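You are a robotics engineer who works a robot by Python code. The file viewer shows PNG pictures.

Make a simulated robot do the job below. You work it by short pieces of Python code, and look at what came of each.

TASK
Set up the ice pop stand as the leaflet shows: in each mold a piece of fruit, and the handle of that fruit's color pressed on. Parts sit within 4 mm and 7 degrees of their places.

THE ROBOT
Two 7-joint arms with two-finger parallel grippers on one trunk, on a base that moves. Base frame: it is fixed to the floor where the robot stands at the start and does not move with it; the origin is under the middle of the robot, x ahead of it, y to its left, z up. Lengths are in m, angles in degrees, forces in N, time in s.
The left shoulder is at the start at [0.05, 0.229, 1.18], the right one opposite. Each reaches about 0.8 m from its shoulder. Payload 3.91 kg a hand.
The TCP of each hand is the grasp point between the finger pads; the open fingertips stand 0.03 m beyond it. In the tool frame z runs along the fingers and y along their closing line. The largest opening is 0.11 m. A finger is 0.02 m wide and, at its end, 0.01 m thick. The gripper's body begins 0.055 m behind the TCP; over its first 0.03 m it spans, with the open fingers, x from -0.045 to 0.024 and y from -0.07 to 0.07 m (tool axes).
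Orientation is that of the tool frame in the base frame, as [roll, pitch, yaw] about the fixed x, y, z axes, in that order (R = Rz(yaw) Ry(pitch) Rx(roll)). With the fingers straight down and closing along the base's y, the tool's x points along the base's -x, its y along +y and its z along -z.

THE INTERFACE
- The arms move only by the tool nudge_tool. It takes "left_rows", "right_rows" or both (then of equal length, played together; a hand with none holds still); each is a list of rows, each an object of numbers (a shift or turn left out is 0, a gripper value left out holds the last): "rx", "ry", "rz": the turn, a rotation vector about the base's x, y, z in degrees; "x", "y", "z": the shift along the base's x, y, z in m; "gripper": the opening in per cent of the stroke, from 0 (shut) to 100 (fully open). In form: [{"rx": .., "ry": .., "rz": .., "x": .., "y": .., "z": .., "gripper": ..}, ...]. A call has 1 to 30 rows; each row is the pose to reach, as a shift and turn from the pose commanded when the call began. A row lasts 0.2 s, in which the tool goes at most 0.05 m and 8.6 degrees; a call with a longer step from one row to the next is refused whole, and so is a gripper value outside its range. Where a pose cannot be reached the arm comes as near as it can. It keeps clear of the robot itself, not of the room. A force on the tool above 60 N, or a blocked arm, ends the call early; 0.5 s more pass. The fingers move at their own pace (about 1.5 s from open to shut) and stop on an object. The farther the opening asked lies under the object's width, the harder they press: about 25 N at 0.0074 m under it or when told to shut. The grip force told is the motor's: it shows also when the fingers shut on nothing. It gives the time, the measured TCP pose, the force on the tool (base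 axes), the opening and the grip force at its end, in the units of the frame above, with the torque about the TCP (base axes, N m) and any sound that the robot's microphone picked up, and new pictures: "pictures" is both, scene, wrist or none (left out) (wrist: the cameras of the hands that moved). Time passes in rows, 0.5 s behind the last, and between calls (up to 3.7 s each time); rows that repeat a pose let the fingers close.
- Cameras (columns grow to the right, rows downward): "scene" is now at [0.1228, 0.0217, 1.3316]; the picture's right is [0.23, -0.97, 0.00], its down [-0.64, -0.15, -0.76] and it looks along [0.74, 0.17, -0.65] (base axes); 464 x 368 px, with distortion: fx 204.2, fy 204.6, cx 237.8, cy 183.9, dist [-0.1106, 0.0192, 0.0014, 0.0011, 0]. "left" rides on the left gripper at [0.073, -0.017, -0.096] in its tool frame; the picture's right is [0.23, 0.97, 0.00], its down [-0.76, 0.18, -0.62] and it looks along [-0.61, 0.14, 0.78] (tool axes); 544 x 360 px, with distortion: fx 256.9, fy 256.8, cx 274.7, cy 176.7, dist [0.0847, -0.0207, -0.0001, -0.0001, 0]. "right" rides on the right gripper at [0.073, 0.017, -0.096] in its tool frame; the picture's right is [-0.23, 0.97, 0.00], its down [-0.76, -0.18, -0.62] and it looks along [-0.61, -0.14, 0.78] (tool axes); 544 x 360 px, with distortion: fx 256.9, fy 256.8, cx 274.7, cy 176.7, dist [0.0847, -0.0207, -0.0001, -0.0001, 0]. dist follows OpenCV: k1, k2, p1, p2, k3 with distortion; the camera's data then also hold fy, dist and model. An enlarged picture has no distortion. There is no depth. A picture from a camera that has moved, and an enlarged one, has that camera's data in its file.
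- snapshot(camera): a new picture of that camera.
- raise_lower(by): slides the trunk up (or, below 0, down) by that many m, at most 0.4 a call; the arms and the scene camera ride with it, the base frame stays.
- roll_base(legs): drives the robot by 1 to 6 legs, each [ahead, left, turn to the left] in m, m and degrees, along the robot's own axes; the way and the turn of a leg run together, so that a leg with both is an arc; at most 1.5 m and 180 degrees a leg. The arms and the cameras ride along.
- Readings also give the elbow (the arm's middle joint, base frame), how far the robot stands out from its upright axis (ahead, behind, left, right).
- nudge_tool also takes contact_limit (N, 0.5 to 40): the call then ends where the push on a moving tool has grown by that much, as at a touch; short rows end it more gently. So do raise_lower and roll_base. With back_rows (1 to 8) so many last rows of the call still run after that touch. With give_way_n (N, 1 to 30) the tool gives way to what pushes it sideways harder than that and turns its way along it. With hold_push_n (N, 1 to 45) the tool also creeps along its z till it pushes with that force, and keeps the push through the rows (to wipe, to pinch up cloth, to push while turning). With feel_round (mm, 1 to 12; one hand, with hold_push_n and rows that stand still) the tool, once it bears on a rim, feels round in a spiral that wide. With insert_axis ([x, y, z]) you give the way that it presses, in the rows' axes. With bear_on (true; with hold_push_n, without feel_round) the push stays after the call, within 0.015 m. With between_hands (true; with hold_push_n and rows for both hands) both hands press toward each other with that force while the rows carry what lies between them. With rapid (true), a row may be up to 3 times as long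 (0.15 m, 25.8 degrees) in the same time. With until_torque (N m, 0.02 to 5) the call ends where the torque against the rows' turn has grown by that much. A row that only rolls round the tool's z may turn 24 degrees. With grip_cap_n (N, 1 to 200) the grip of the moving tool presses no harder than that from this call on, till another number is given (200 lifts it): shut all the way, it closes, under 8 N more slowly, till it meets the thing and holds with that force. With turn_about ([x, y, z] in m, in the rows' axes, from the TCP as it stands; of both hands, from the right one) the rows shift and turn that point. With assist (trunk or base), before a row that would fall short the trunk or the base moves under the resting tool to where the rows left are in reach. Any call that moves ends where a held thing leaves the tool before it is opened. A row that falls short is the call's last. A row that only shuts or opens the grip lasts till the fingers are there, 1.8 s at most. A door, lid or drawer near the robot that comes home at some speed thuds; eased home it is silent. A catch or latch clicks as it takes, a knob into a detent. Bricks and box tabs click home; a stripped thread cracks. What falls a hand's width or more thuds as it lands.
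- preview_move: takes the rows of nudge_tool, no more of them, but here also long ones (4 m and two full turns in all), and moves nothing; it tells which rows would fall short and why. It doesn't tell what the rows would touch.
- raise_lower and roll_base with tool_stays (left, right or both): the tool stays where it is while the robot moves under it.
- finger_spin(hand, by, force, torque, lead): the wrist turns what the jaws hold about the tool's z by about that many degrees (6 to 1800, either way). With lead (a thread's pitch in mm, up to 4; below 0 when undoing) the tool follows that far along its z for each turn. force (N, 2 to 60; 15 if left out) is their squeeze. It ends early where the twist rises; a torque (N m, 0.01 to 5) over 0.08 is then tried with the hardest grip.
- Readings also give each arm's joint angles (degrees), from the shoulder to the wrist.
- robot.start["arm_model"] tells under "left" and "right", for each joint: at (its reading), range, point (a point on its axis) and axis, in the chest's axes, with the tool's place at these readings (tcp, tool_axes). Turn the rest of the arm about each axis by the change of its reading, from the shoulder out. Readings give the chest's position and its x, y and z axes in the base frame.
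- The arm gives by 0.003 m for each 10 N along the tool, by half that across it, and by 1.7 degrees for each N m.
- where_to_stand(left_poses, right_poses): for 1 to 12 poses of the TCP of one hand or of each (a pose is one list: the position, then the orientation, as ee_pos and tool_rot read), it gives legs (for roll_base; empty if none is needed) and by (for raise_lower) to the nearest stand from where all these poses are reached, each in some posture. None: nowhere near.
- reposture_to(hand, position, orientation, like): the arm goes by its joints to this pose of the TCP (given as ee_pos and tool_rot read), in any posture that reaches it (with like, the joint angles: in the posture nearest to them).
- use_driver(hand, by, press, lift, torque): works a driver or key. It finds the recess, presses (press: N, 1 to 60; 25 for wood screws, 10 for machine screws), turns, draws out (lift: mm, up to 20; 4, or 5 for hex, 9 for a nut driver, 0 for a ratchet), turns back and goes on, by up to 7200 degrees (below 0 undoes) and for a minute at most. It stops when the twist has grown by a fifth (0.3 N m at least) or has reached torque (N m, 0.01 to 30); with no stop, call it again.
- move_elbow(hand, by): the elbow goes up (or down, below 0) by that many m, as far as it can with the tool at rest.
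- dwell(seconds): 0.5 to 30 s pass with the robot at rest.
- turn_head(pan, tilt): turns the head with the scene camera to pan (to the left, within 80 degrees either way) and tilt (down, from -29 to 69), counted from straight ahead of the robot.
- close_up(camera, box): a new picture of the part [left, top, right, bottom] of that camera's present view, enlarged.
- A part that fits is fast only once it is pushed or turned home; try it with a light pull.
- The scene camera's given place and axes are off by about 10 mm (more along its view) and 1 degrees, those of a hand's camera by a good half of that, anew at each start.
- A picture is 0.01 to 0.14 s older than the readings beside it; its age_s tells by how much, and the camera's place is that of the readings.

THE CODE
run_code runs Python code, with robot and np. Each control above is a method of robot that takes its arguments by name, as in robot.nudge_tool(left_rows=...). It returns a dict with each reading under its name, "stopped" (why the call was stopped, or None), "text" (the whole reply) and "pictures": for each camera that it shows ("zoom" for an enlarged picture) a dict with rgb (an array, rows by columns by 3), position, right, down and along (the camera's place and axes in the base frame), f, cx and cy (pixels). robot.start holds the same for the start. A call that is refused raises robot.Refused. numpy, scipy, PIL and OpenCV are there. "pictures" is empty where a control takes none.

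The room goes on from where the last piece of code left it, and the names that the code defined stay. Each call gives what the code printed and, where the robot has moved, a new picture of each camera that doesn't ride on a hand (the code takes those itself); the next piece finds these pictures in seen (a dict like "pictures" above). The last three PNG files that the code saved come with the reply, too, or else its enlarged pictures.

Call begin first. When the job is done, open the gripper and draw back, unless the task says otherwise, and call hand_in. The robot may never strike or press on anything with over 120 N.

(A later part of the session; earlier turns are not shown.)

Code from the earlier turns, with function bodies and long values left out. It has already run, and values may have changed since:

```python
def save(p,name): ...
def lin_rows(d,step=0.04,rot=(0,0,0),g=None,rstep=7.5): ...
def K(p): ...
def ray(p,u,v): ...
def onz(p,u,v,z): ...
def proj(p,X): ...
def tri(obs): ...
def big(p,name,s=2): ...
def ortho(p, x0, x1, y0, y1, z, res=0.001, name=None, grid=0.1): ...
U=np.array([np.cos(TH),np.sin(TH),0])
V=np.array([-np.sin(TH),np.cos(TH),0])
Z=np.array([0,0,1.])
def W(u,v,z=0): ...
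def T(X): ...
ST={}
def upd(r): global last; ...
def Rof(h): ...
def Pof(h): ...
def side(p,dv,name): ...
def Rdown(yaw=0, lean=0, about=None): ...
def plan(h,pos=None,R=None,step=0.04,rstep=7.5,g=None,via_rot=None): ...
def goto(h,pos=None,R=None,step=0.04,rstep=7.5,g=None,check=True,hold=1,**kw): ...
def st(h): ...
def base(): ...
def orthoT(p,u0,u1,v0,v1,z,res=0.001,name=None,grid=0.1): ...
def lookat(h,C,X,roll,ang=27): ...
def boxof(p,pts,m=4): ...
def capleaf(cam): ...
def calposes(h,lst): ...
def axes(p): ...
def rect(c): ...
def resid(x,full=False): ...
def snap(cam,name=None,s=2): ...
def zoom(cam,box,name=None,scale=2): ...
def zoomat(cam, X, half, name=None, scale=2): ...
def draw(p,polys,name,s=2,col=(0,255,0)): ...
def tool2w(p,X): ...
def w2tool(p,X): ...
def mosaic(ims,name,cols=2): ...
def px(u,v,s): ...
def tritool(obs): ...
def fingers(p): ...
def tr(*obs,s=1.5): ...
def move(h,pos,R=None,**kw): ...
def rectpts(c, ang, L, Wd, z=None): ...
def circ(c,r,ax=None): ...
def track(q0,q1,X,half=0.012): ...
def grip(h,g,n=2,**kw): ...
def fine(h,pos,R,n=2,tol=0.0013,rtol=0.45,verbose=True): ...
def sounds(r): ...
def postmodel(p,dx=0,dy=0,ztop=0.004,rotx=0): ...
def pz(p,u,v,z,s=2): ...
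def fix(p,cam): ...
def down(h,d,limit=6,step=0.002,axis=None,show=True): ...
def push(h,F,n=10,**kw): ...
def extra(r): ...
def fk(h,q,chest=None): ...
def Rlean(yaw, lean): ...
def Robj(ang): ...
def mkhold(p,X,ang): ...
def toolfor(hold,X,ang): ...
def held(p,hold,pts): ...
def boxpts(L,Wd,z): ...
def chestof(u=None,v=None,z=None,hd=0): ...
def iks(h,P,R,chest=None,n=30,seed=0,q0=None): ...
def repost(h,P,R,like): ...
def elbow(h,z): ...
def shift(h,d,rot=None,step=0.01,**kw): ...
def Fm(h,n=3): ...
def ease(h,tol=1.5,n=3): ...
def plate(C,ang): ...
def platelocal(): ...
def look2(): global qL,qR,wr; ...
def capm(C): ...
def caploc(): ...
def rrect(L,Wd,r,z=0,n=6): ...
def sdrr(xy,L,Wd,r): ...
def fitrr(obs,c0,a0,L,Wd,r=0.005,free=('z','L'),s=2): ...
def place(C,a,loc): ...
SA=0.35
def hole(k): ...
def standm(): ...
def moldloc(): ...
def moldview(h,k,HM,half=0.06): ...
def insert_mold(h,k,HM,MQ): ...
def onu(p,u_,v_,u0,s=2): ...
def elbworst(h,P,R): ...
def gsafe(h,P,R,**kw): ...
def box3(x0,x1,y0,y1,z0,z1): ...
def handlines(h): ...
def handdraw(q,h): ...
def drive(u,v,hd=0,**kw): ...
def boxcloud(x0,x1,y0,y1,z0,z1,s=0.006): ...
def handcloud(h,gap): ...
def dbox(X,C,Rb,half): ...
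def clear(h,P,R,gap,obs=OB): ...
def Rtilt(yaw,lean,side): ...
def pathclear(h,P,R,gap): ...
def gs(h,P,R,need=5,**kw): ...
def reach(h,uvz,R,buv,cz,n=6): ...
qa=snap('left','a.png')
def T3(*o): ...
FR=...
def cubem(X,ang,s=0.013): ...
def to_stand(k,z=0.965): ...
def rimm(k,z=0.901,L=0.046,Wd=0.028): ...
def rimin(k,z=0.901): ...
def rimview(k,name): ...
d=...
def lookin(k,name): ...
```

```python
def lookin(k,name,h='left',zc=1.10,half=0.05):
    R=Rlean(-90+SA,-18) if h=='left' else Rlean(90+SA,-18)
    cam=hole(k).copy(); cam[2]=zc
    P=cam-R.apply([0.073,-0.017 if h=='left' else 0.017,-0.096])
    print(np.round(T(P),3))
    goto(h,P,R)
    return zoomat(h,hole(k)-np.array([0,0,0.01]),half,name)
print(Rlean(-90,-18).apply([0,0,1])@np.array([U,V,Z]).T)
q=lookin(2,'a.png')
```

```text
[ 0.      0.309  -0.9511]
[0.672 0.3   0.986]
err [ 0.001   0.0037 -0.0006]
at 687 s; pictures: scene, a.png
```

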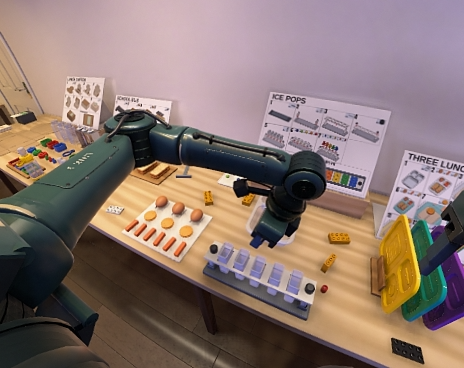

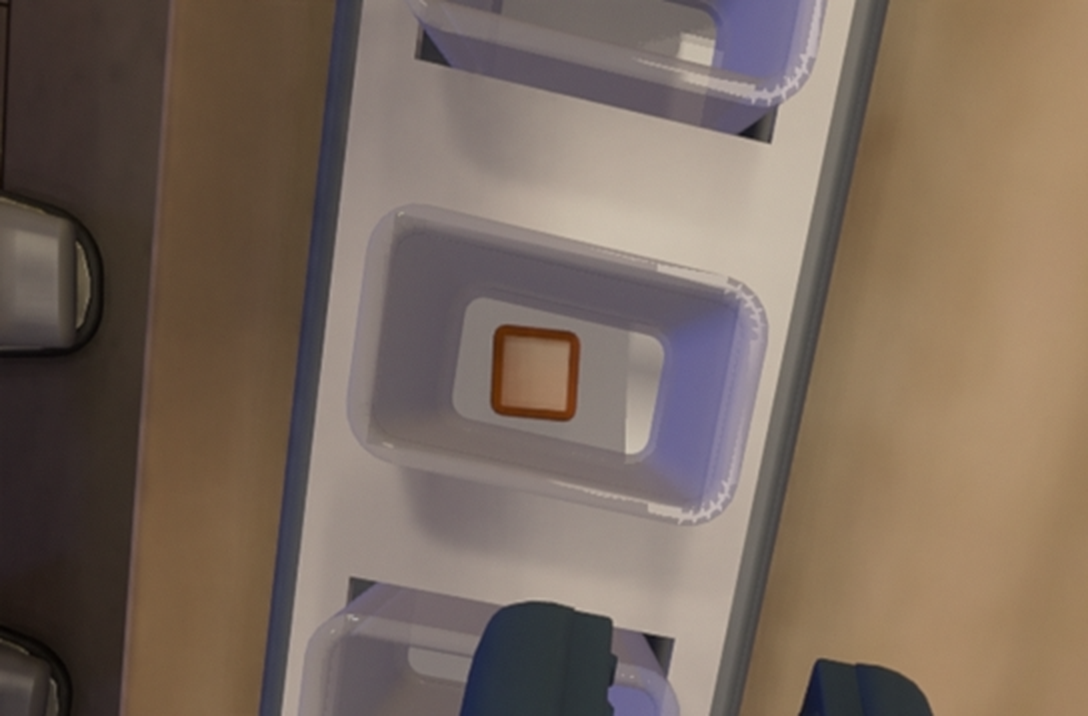

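```python
print(np.round(T(pz(qa,277,62,0.802)),3),np.round(T(pz(qa,340,350,0.802)),3))
def to_tray():
    goto('left',W(0.68,0.46,1.05),Rdown(-70))
    drive(0.445,0.19,0)
    upd(robot.raise_lower(by=1.125-ST['chest position'][2])); base()
def ballm(X,r=0.008,p=None):
    d=X-p['position']; d/=np.linalg.norm(d); a=np.cross(d,Z); a/=np.linalg.norm(a); b=np.cross(d,a)
    t=np.linspace(0,2*np.pi,25)
    return [X+r*(np.outer(np.cos(t),a)+np.outer(np.sin(t),b))]
to_tray()
grip('left',24)
Xg=W(*FR['green'])
R=Rtilt(-90,0,4)
P=Xg-R.apply([0,0,0.0225])
goto('left',W(0.96,0.58,0.94),R)
move('left',P+np.array([0,0,0.025]),R)
st('left');st('right')
q=zoomat('left',Xg+np.array([0,0,0.01]),0.045)
draw(q,ballm(Xg,p=q),'a.png')
print(w2tool(q,Xg))
```

```text
[1.025 0.47  0.802] [1.226 0.473 0.802]
err [-0.0033 -0.0006 -0.0001]
base uv [0.4496 0.1906] hd 0.1 chest z 1.2104 out [0.467, 0.295, 0.56, 0.519]
base uv [0.4501 0.1907] hd 0.1 chest z 1.123 out [0.466, 0.295, 0.56, 0.52]
gap 0.0259 gf 0.1 F [-0.1 -0.4 -0.4]
err [-0.0022  0.0009 -0.002 ]
err [0.002  0.0004 0.0031]
left uvz [1.0364 0.5873 0.8612] z [ 0.071  0.002 -0.997] y [0.997 0.003 0.071] F [-0.4  1.2  0.9] gap 0.0259 gf 0.1 q [81.9, 45.2, -89.1, 56.4, 87.0, -78.8, -78.5] elb [0.727 0.624 1.088]
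right uvz [0.8118 0.0089 1.0331] z [-0. -0. -1.] y [ 0.003  1.    -0.   ] F [ 0.1 -0.5 -0.6] gap 0.0621 gf 0.1 q [98.5, 50.7, -79.3, 121.8, 103.9, -101.7, 73.4] elb [ 0.707 -0.265  1.158]
[ 0.0007 -0.003   0.0497]
at 697 s; pictures: scene, a.png
```

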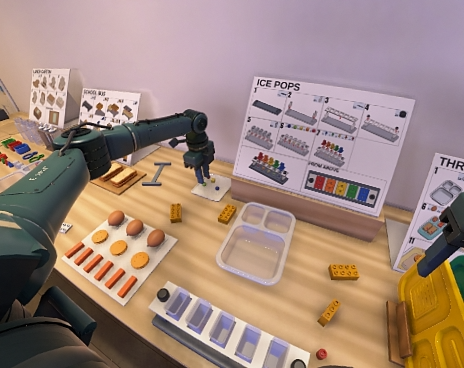

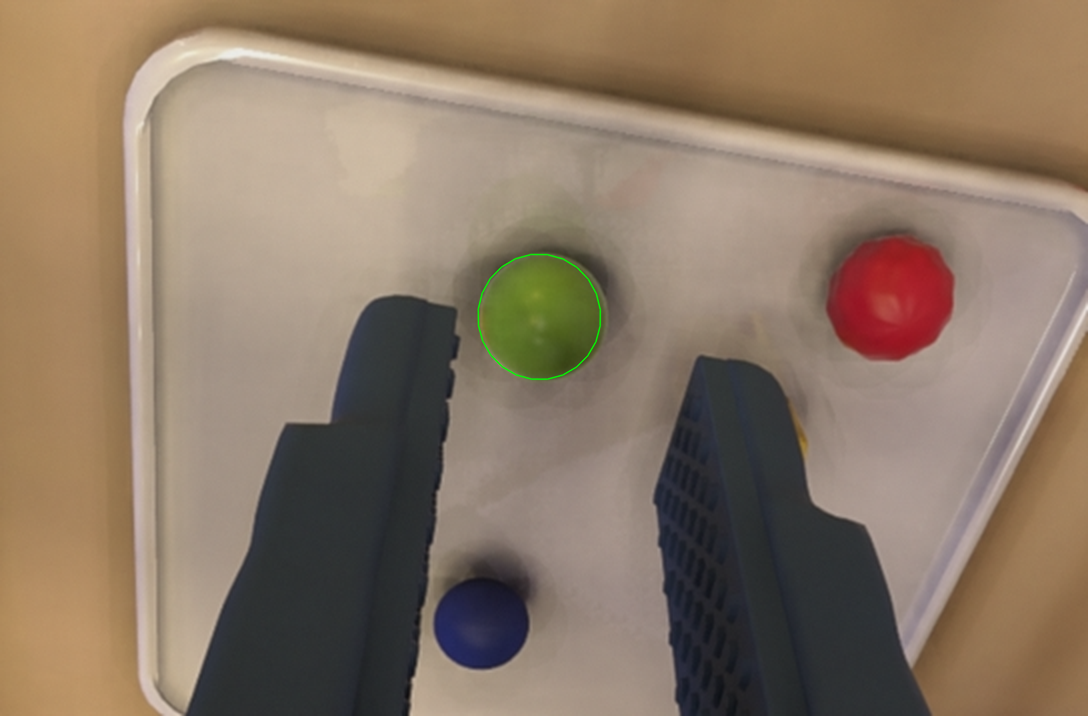

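```python
def pickfruit(X,zt=0.0225,model=None,cap=8):
    h='left'
    q=zoomat(h,X,0.04)
    e=X-tool2w(q,np.array([0,0,zt])); print('e',np.round(T(e),4))
    e2=e.copy(); e2[2]=0
    if np.linalg.norm(e2)>0.0012: shift(h,e2)
    down(h,-e[2],limit=3)
    q=zoomat(h,X+np.array([0,0,0.004]),0.04)
    draw(q,model if model is not None else ballm(X,p=q),'a.png'); t=w2tool(q,X); print('in tool',t)
    return t
def closefruit(cap=8):
    h='left'
    grip(h,0,grip_cap_n=cap)
    shift(h,np.array([0,0,0.04]))
    st(h)
    return zoomat(h,Pof(h)+Rof(h).apply([0,0,0.023]),0.04,'b.png')
t=pickfruit(Xg)
if abs(t[0])<0.003 and abs(t[1])<0.003 and t[2]<0.0245: q=closefruit()
```

```text
e [-0.001   0.0007 -0.0274]
down: stopped in row 14 (left hand): the force on the tool changed by as much as was asked; the commanded pose now lies on the row's line, as far along as the tool got [1.0363 0.5864 0.8358] F [0.3 0.6 0.4] M [ 0.03  0.02 -0.02] []
in tool [ 0.0005 -0.0004  0.0236]
gap 0.015 gf 6.5 F [-0.2  0.2  0.5]
left uvz [1.0359 0.5891 0.8737] z [ 0.07   0.002 -0.998] y [0.998 0.003 0.07 ] F [-0.3  0.2 -0.2] gap 0.015 gf 6.8 q [82.4, 45.8, -87.3, 57.3, 86.1, -80.9, -78.4] elb [0.729 0.627 1.093]
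at 704 s; pictures: scene, a.png, b.png
```

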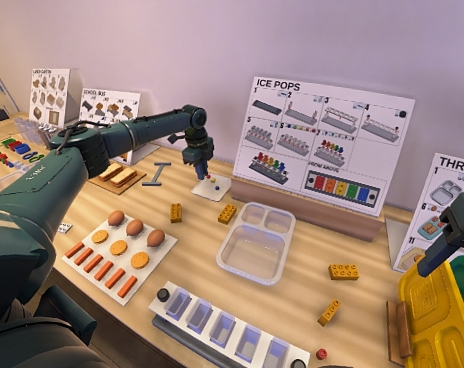

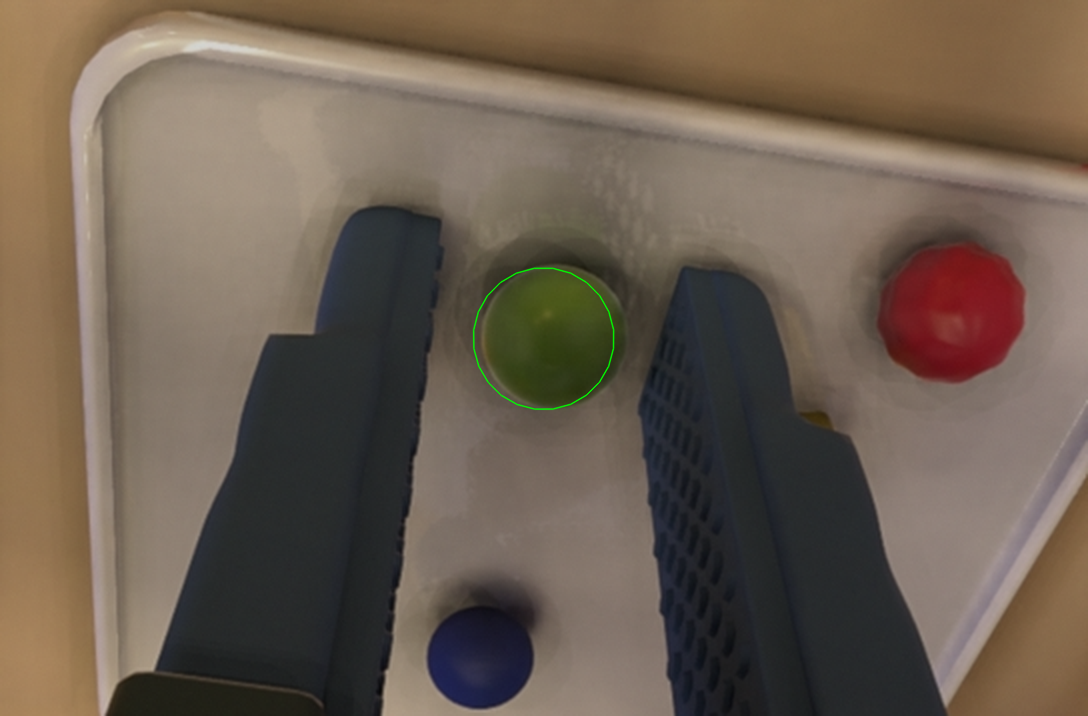

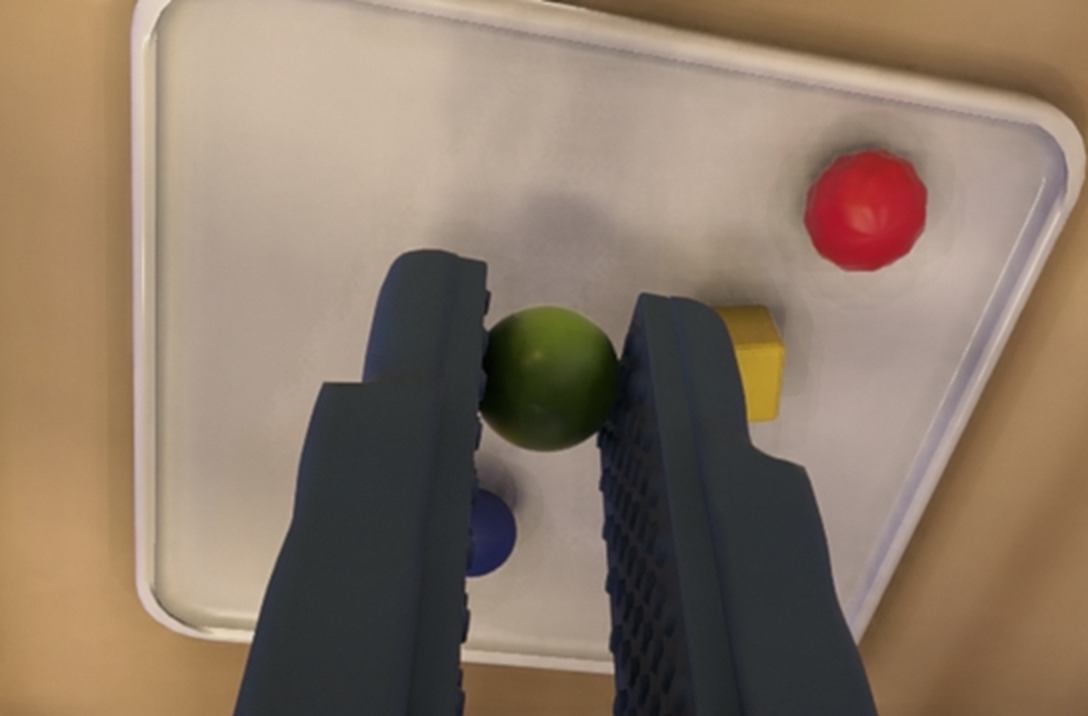

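```python
def atrim(k,z=0.9295):
    X=hole(k).copy(); X[2]=z+0.004
    move('left',X,Rdown(-90+SA))
    q,d=rimview(k,'a.png')
    dz=z-q['tcp'][2]
    shift('left',0.7*d[0]*U+0.7*d[1]*V+dz*Z,contact_limit=2)
    q,d=rimview(k,'a.png')
    st('left')
    return q,d
to_stand(4)
q,d=atrim(4)
```

```text
err [-0.003   0.0009  0.0006]
base uv [0.2674 0.1905] hd 0.0 chest z 1.2022 out [0.458, 0.295, 0.575, 0.52]
left uvz [0.6542 0.2479 0.965 ] z [-0.002 -0.002 -1.   ] y [ 1.     0.007 -0.002] F [ 0.1 -0.1  0.4] gap 0.015 gf 6.4 q [81.2, 27.5, -89.7, 110.2, 81.5, -89.1, -6.9] elb [0.595 0.541 1.16 ]
rim centre - tip [ 0.0003 -0.0025] tip z 0.9063
rim centre - tip [ 0.     -0.0002] tip z 0.9042
left uvz [0.6543 0.248  0.9294] z [ 0.005  0.005 -1.   ] y [1.    0.007 0.005] F [-0.   0.5 -0.9] gap 0.015 gf 6.6 q [77.7, 27.1, -92.3, 108.8, 76.7, -86.2, -7.1] elb [0.593 0.542 1.146]
at 716 s; pictures: scene, a.png
```

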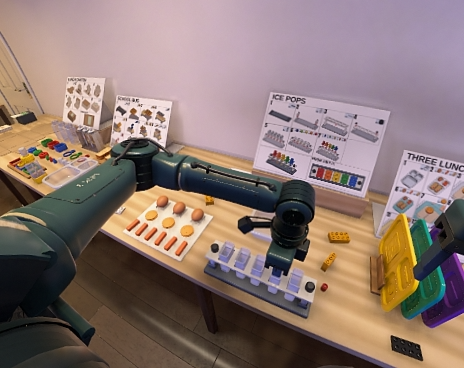

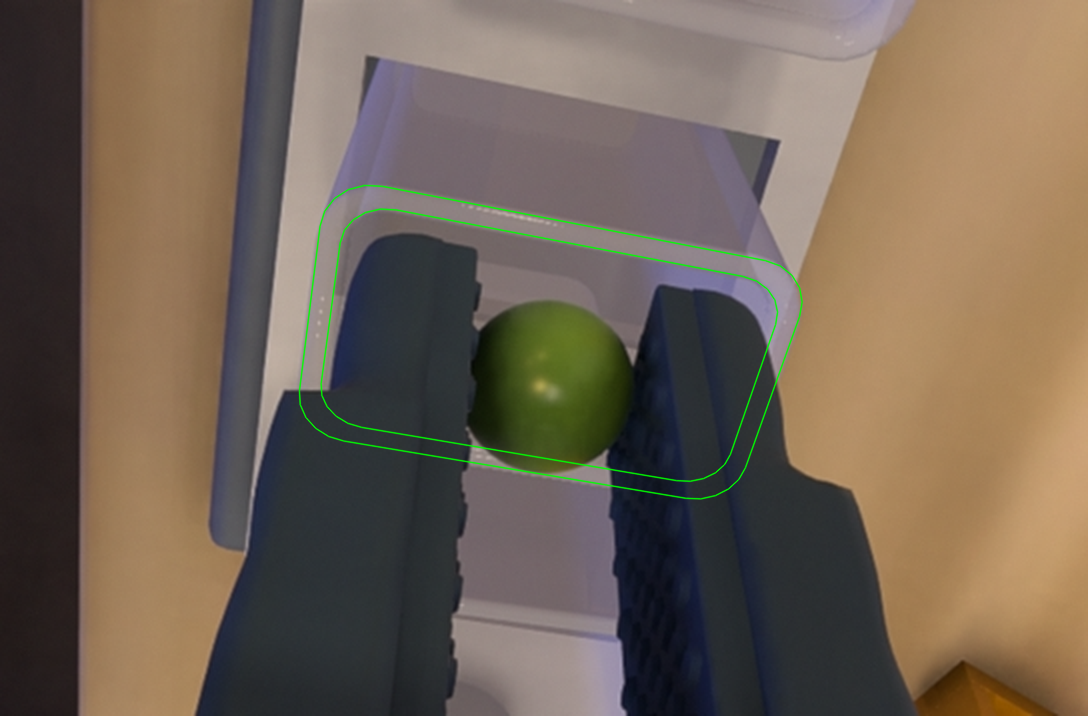

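```python
def release(k,pct=17.5,dz=0.003):
    ST.pop('heard',None)
    if dz>0: down('left',dz,limit=2)
    grip('left',pct)
    print('heard',ST.get('heard'))
    q,d=rimview(k,'a.png')
    shift('left',np.array([0,0,0.045]))
    return lookin(k,'b.png')
q=release(4)
```

```text
down: None [0.655  0.2487 0.9253] F [ 0.4  0.7 -1.3] M [0.01 0.01 0.  ] []
gap 0.0186 gf 0.0 F [-0.4  0.2  0.4]
heard None
rim centre - tip [-0.0005 -0.0004] tip z 0.8976
[0.673 0.208 0.986]
at 721 s; pictures: scene, a.png, b.png
```

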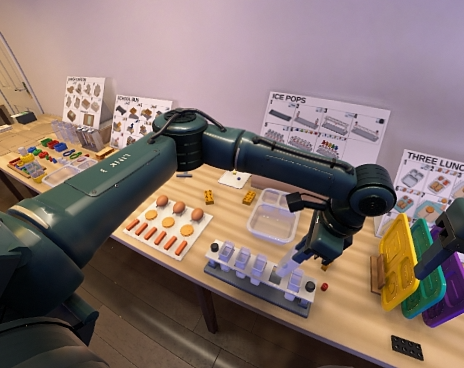

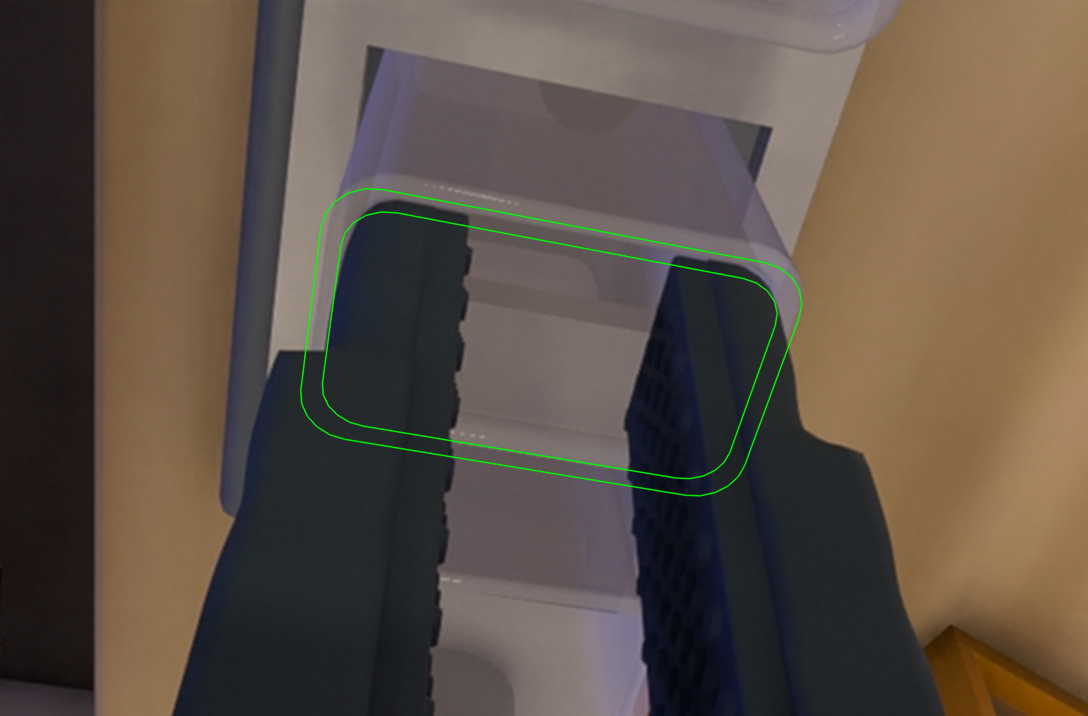

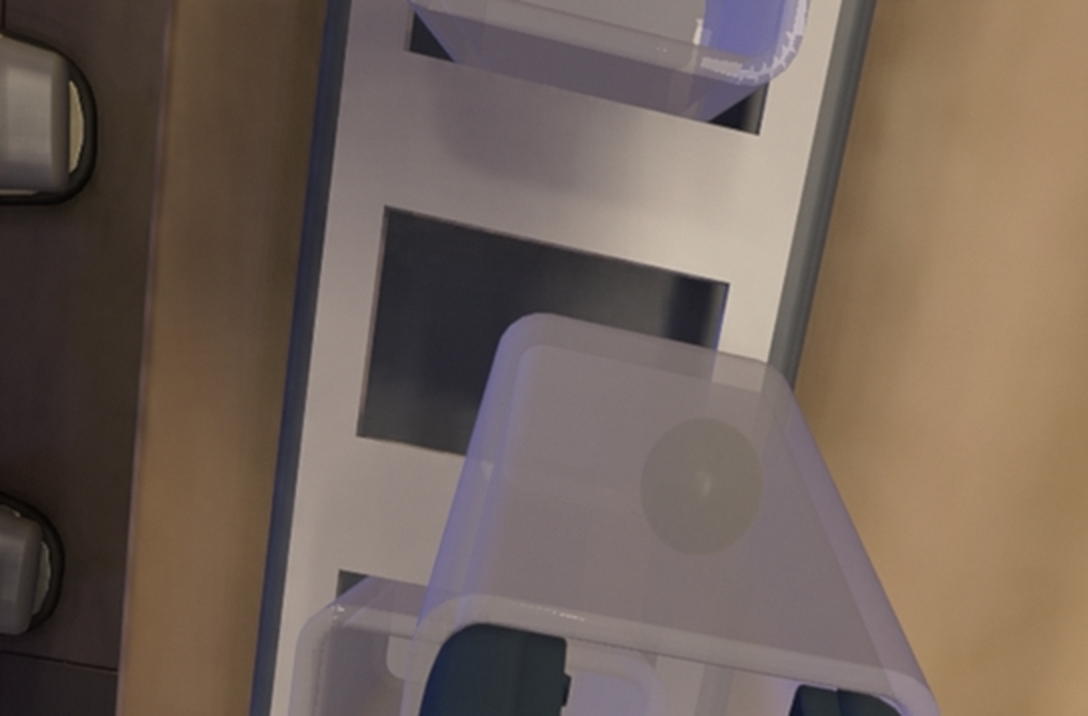

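```python
st('left')
q=snap('left','a.png')
z1=zoomat('left',Pof('left')+Rof('left').apply([0,0,0.06]),0.06,'b.png')
z2=zoomat('scene',Pof('left')+Rof('left').apply([0,0,0.06]),0.10,'c.png')
Xr=tool2w(z1,np.array([0,0,0.0236]))
Rt=z1['R']
print(T(z1['tcp']), T(tool2w(z1,np.array([0,0,0.0236+0.085]))))
```

```text
left uvz [0.6722 0.2069 0.9844] z [-0.005  0.307 -0.952] y [ 1.     0.006 -0.003] F [ 0.3 -0.7  1.3] gap 0.0187 gf 0.1 q [89.6, 8.6, -96.3, 93.2, 87.9, -101.6, -5.0] elb [0.623 0.444 1.199]
[0.6721 0.2065 0.9848] [0.6718 0.2398 0.8814]
at 721 s; pictures: a.png, b.png, c.png
```

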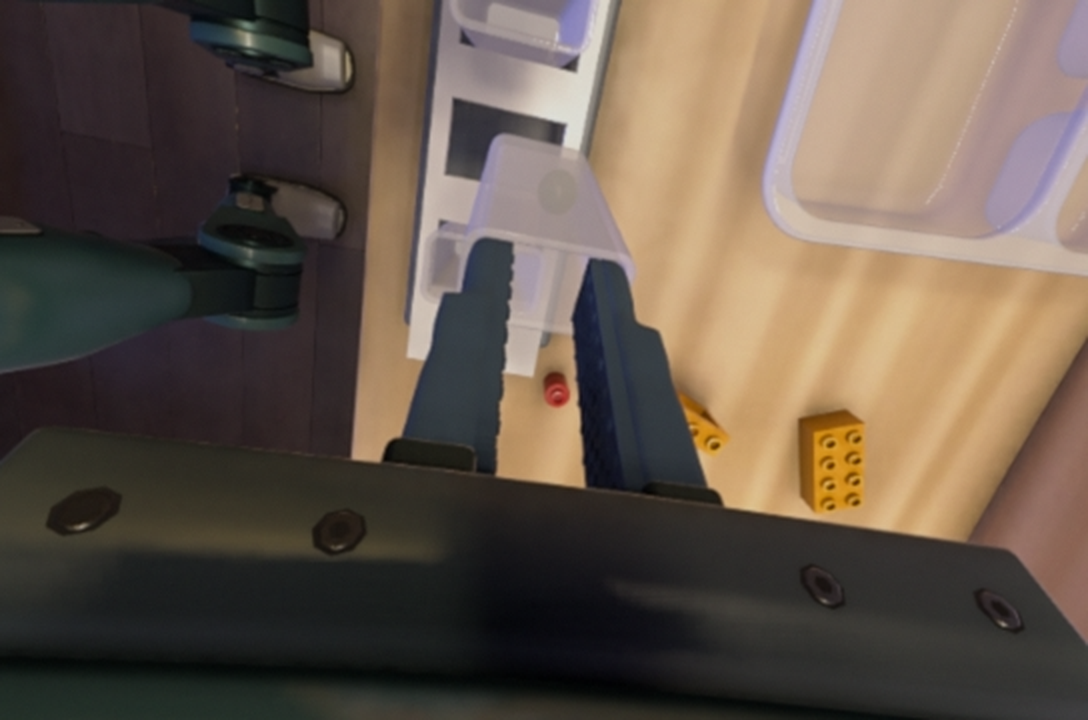

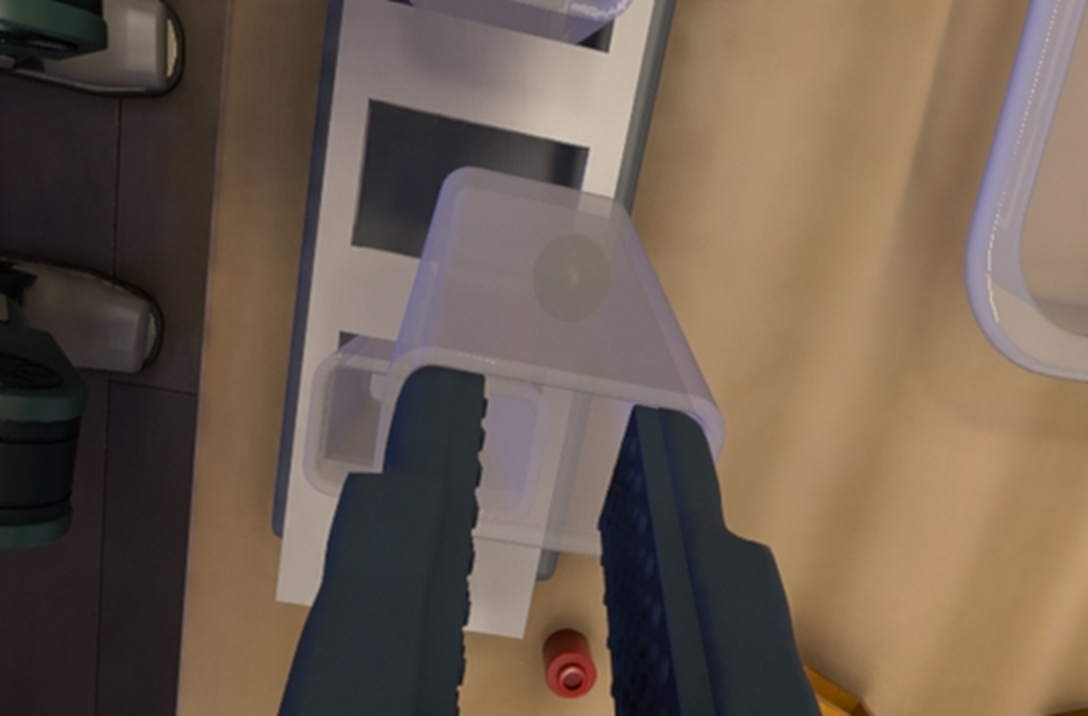

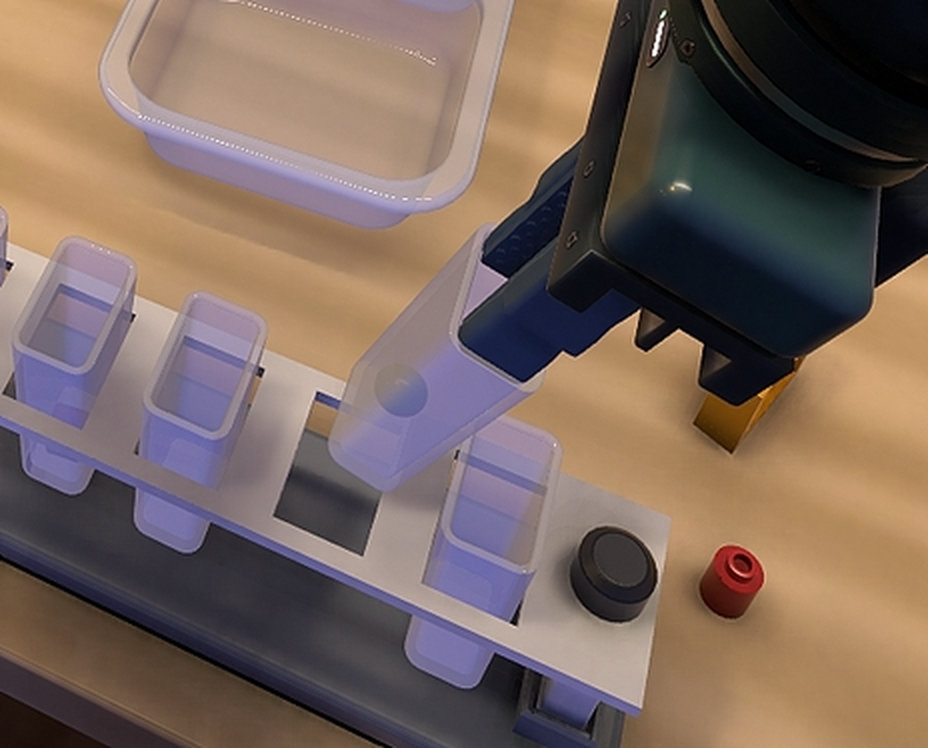

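```python
from scipy.spatial.transform import Rotation as Rot
from scipy.optimize import least_squares
def hangm(p,x):
    # x: tx,ty,tz, rx,ry,rz(deg) ; mold local: X long, Y short, Z up
    Rm=Rot.from_rotvec(np.radians(x[3:]))*Rot.from_matrix(np.array([[0,1,0],[1,0,0],[0,0,-1.]]))
    out=[]
    for L in moldloc():
        t=Rm.apply(L)+np.array(x[:3])
        out.append(np.array([tool2w(p,a) for a in t]))
    return out
xh=np.array([0,0,0.0236,0,0,0.])
draw(z1,hangm(z1,xh)+[np.array(a) for a in standm()]+[rimm(5),rimm(3)],'a.png')
draw(z2,hangm(z1,xh)+[np.array(a) for a in standm()]+[rimm(k) for k in (1,2,3,5)],'b.png')
```

```text
at 721 s; pictures: a.png, b.png
```

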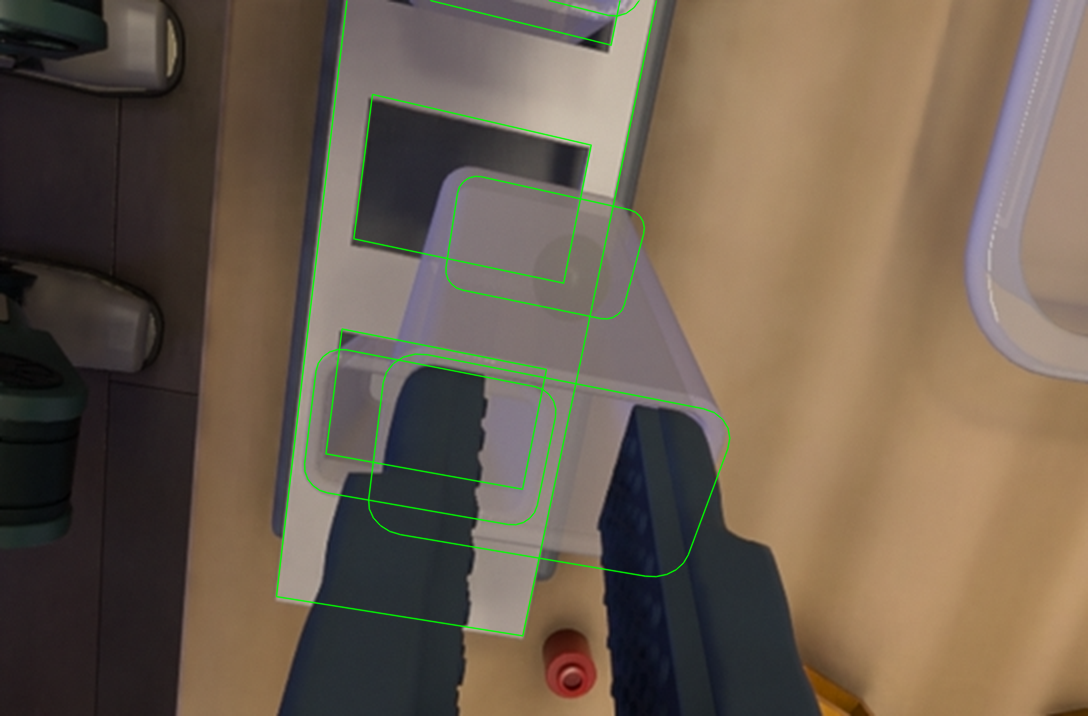

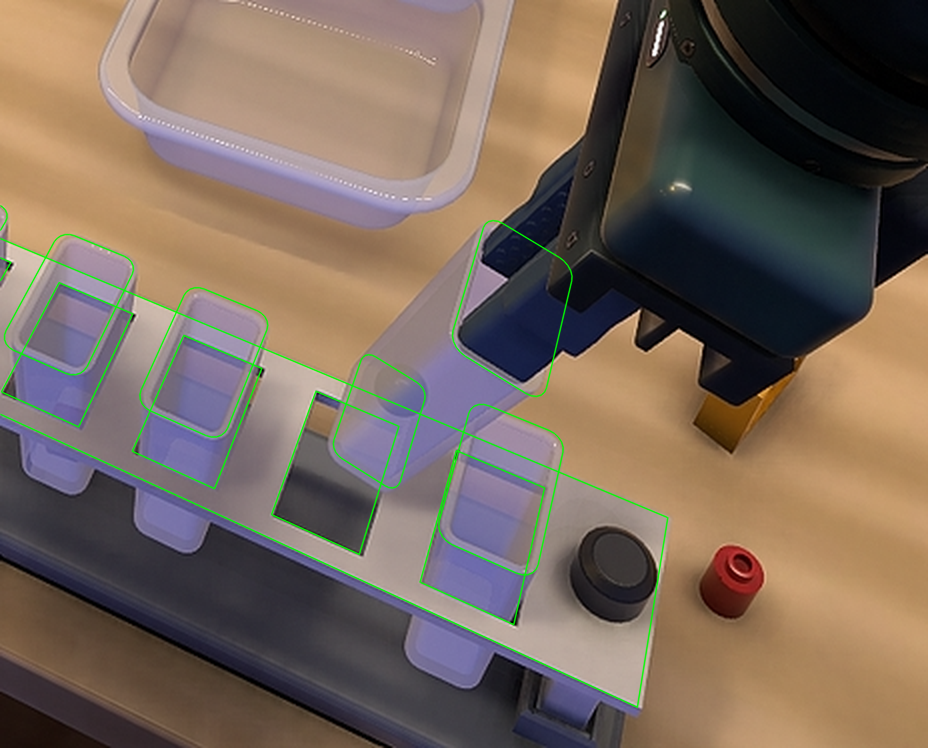

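```python
xh=np.array([0.0007,-0.0003,0.0236,1.5,0.5,0.])
def hang_target(zb,k=4):
    Rm=Rot.from_rotvec(np.radians(xh[3:]))
    Rt=Rdown(-90+SA)*Rm.inv()
    bot=Rm.apply([0,0,0.085])+xh[:3]
    X=hole(k).copy(); X[2]=zb
    return X-Rt.apply(bot),Rt
print(Rot.from_rotvec(np.radians(xh[3:])).apply([0,0,0.085])+xh[:3])
P,R=hang_target(0.882)
print(T(P))
goto('left',P,R,step=0.003,rstep=1.2)
st('left')
z1=zoomat('left',Pof('left')+Rof('left').apply([0,0,0.06]),0.05)
z2=zoomat('scene',Pof('left')+Rof('left').apply([0,0,0.08]),0.08)
draw(z1,hangm(z1,xh)+[np.array(a) for a in standm()],'a.png')
draw(z2,hangm(z1,xh)+[np.array(a) for a in standm()],'b.png')
print(T(hangm(z1,xh)[1][:-1].mean(0))-T(hole(4)))
```

```text
[ 0.0014 -0.0025  0.1086]
[0.6553 0.2472 0.9906]
left uvz [0.6557 0.2488 0.9905] z [ 0.032 -0.01  -0.999] y [0.999 0.009 0.031] F [-0.2  0.1  0.3] gap 0.0187 gf 0.0 q [86.2, 28.3, -90.1, 112.0, 84.5, -88.8, -5.6] elb [0.598 0.548 1.184]
[0.002  0.0007 0.0102]
at 724 s; pictures: scene, a.png, b.png
```

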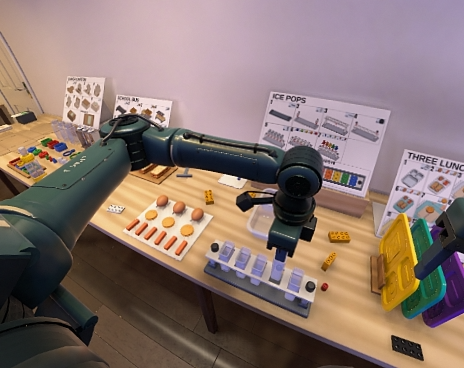

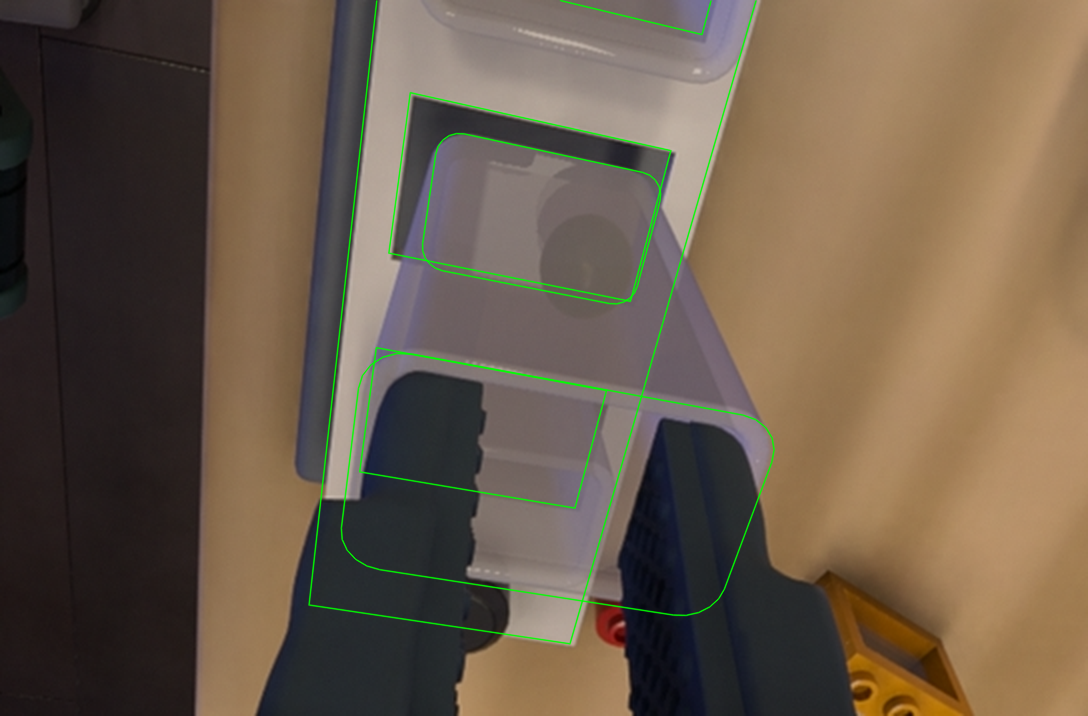

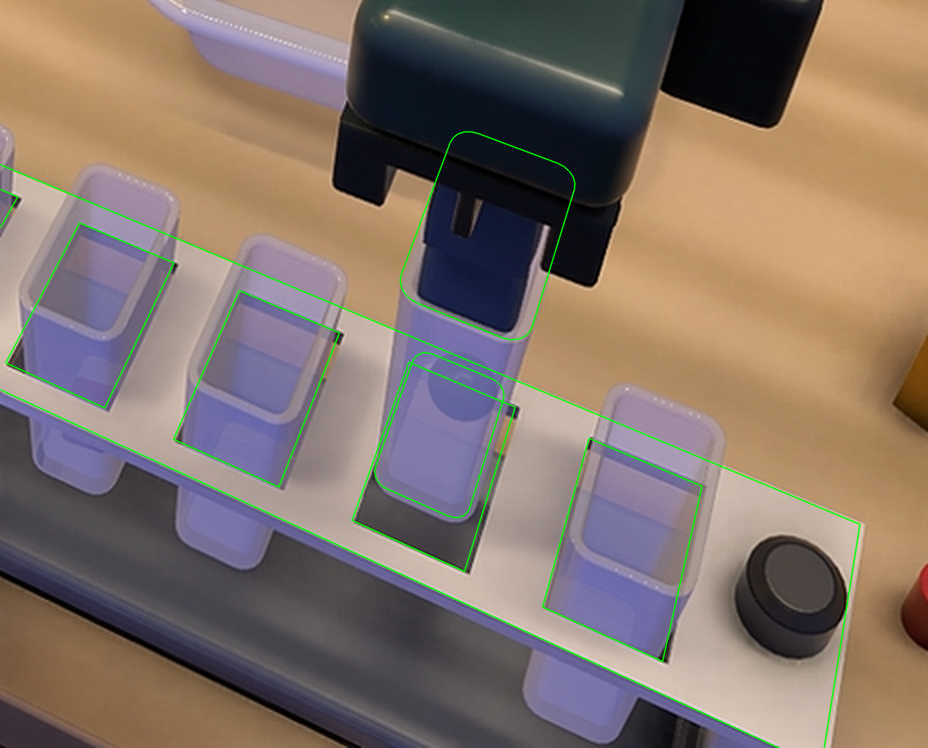

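```python
shift('left',-0.001*U)
down('left',0.025,limit=2)
z1=zoomat('left',Pof('left')+Rof('left').apply([0,0,0.06]),0.05)
e=T(hangm(z1,xh)[1][:-1].mean(0))-T(hole(4)); print(e)
draw(z1,hangm(z1,xh)+[np.array(a) for a in standm()],'a.png')
if e[2]<-0.01:
    if np.hypot(e[0],e[1])>0.001: shift('left',-0.6*e[0]*U-0.6*e[1]*V)
    down('left',hangm(z1,xh)[1][:,2].mean()-0.816+0.001,limit=2)
    z1=zoomat('left',Pof('left')+Rof('left').apply([0,0,0.04]),0.05)
    e=T(hangm(z1,xh)[1][:-1].mean(0)); print(e)
    draw(z1,hangm(z1,xh)+[np.array(a) for a in standm()],'b.png')
st('left')
```

```text
down: None [0.6554 0.2488 0.9663] F [0.4 0.5 0. ] M [ 0.03 -0.02  0.02] []
[ 0.      0.0009 -0.0134]
down: stopped in row 22 (left hand): the force on the tool changed by as much as was asked; the commanded pose now lies on the row's line, as far along as the tool got [0.6557 0.249  0.9254] F [0.2 0.7 0.4] M [-0.01 -0.04 -0.02] []
[0.6561 0.2504 0.8173]
left uvz [0.6557 0.249  0.9254] z [ 0.03  -0.008 -1.   ] y [1.    0.009 0.03 ] F [0.2 0.7 0.4] gap 0.0188 gf 0.0 q [79.5, 27.8, -94.7, 109.9, 76.3, -83.6, -6.1] elb [0.596 0.546 1.148]
at 733 s; pictures: scene, a.png, b.png
```

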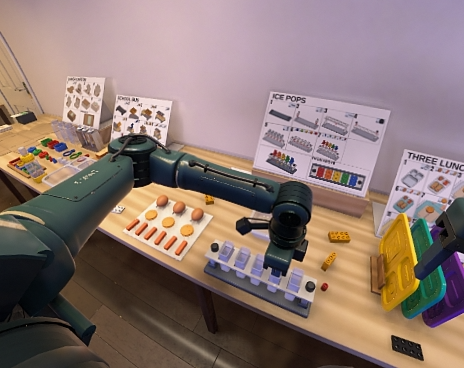

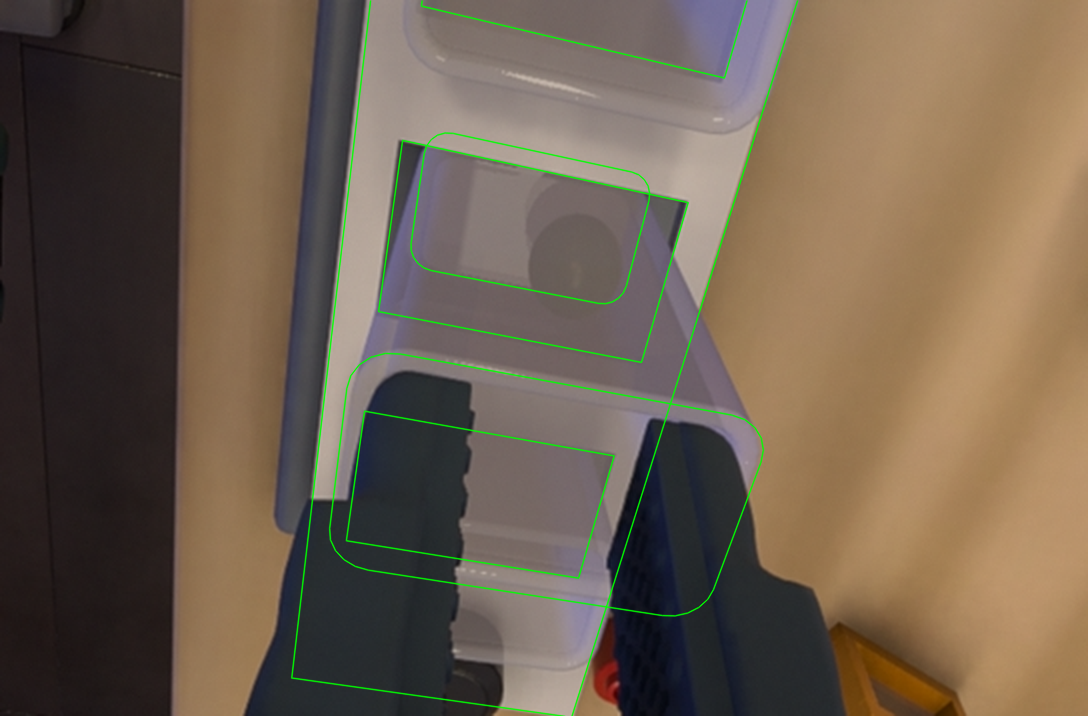

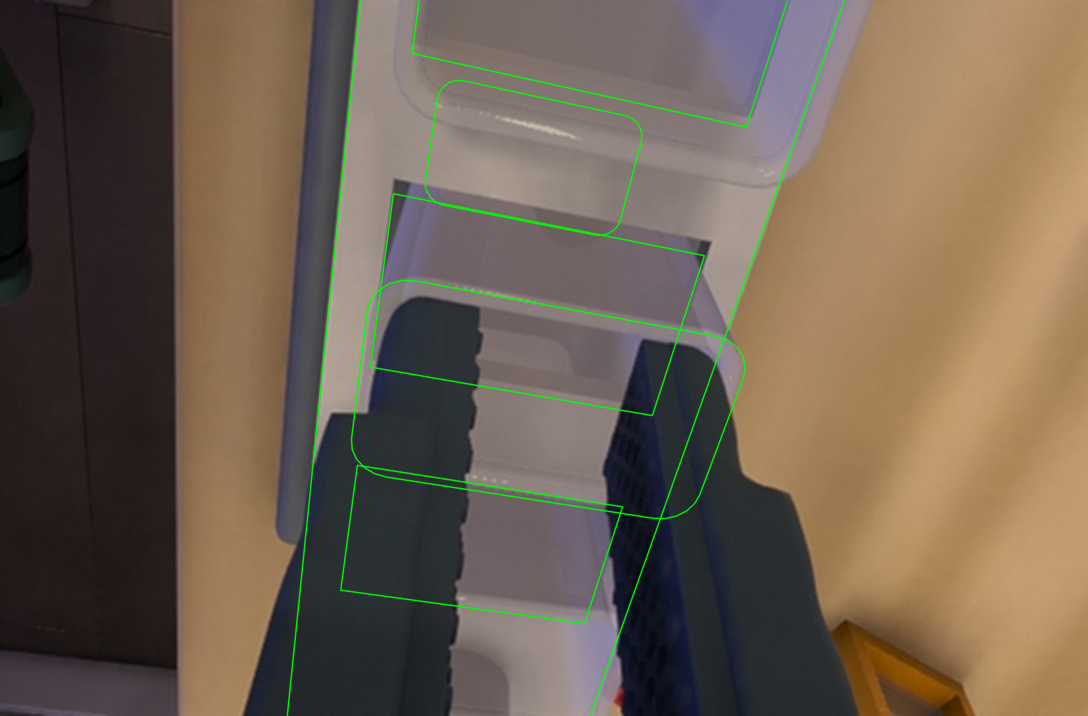

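```python
grip('left',8)
shift('left',np.array([0,0,0.015]))
q,d=rimview(4,'a.png')
st('left')
```

```text
gap 0.0106 gf 0.1 F [ 0.8 -0.5  0.3]
rim centre - tip [-0.0019  0.0011] tip z 0.9157
left uvz [0.6558 0.2489 0.9418] z [ 0.03  -0.008 -1.   ] y [1.    0.009 0.03 ] F [-0.4  0.7 -0.4] gap 0.01 gf 0.1 q [80.9, 27.9, -93.3, 110.5, 78.2, -85.1, -6.0] elb [0.596 0.548 1.155]
at 735 s; pictures: scene, a.png
```

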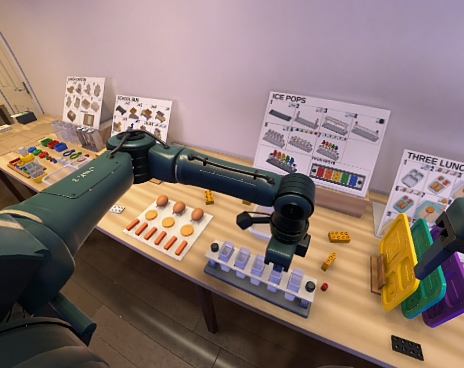

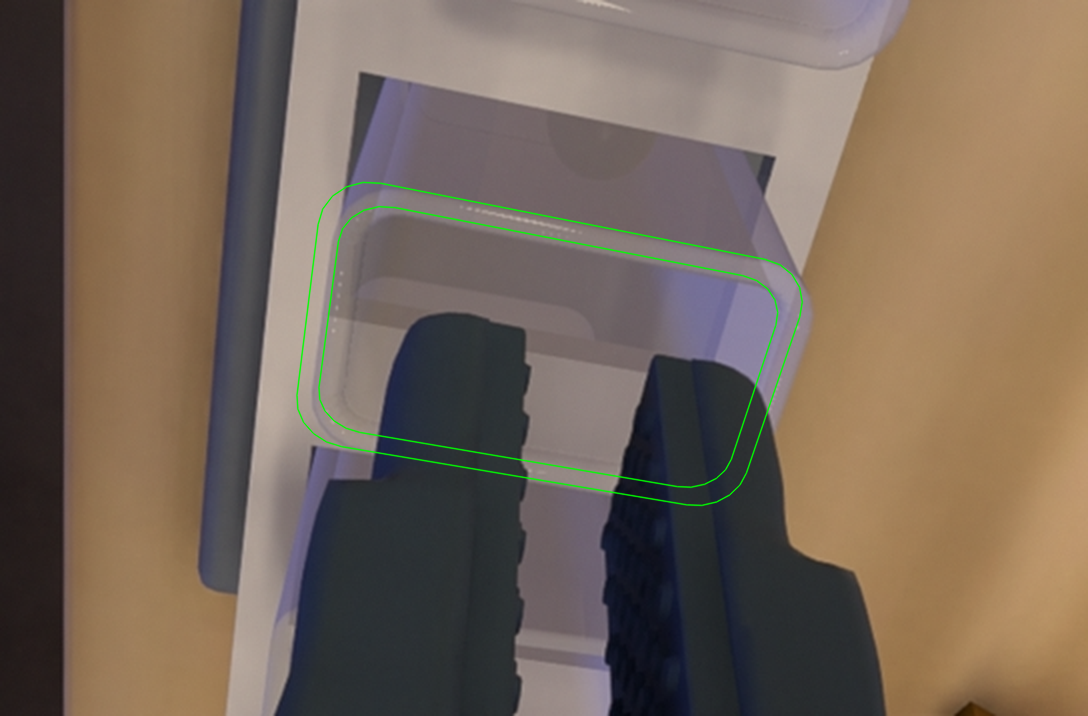

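```python
shift('left',np.array([0,0,0.03]))
q=lookin(4,'b.png')
to_tray()
grip('left',24)
Xb=W(*FR['blue'])
R=Rtilt(-90,8,4)
print(R.apply([0,0,1])@np.array([U,V,Z]).T)
P=Xb-R.apply([0,0,0.0235])
goto('left',W(0.95,0.57,0.94),R)
goto('left',P+np.array([0,0,0.03])+0.025*V,R)
st('left')
q=zoomat('left',Xb+np.array([0,0,0.01]),0.045)
draw(q,ballm(Xb,p=q),'a.png')
print(w2tool(q,Xb))
zoomat('scene',Pof('left')+np.array([0,0,0.08]),0.16,'c.png');
```

```text
[0.673 0.208 0.986]
base uv [0.4413 0.1905] hd 0.3 chest z 1.2132 out [0.477, 0.295, 0.557, 0.521]
base uv [0.4457 0.1906] hd 0.2 chest z 1.1227 out [0.477, 0.295, 0.557, 0.521]
gap 0.027 gf 0.0 F [-1.2  0.7  0.1]
[ 0.0691 -0.1392 -0.9879]
err [-0.0026 -0.0001  0.0016]
left uvz [1.0356 0.5619 0.8655] z [ 0.067 -0.143 -0.987] y [0.998 0.001 0.067] F [-0.7 -0.1  0.7] gap 0.027 gf 0.1 q [79.1, 43.9, -83.6, 54.0, 91.9, -79.2, -81.6] elb [0.727 0.621 1.085]
[-0.0179 -0.0021  0.0571]
at 746 s; pictures: scene, b.png, a.png, c.png
```

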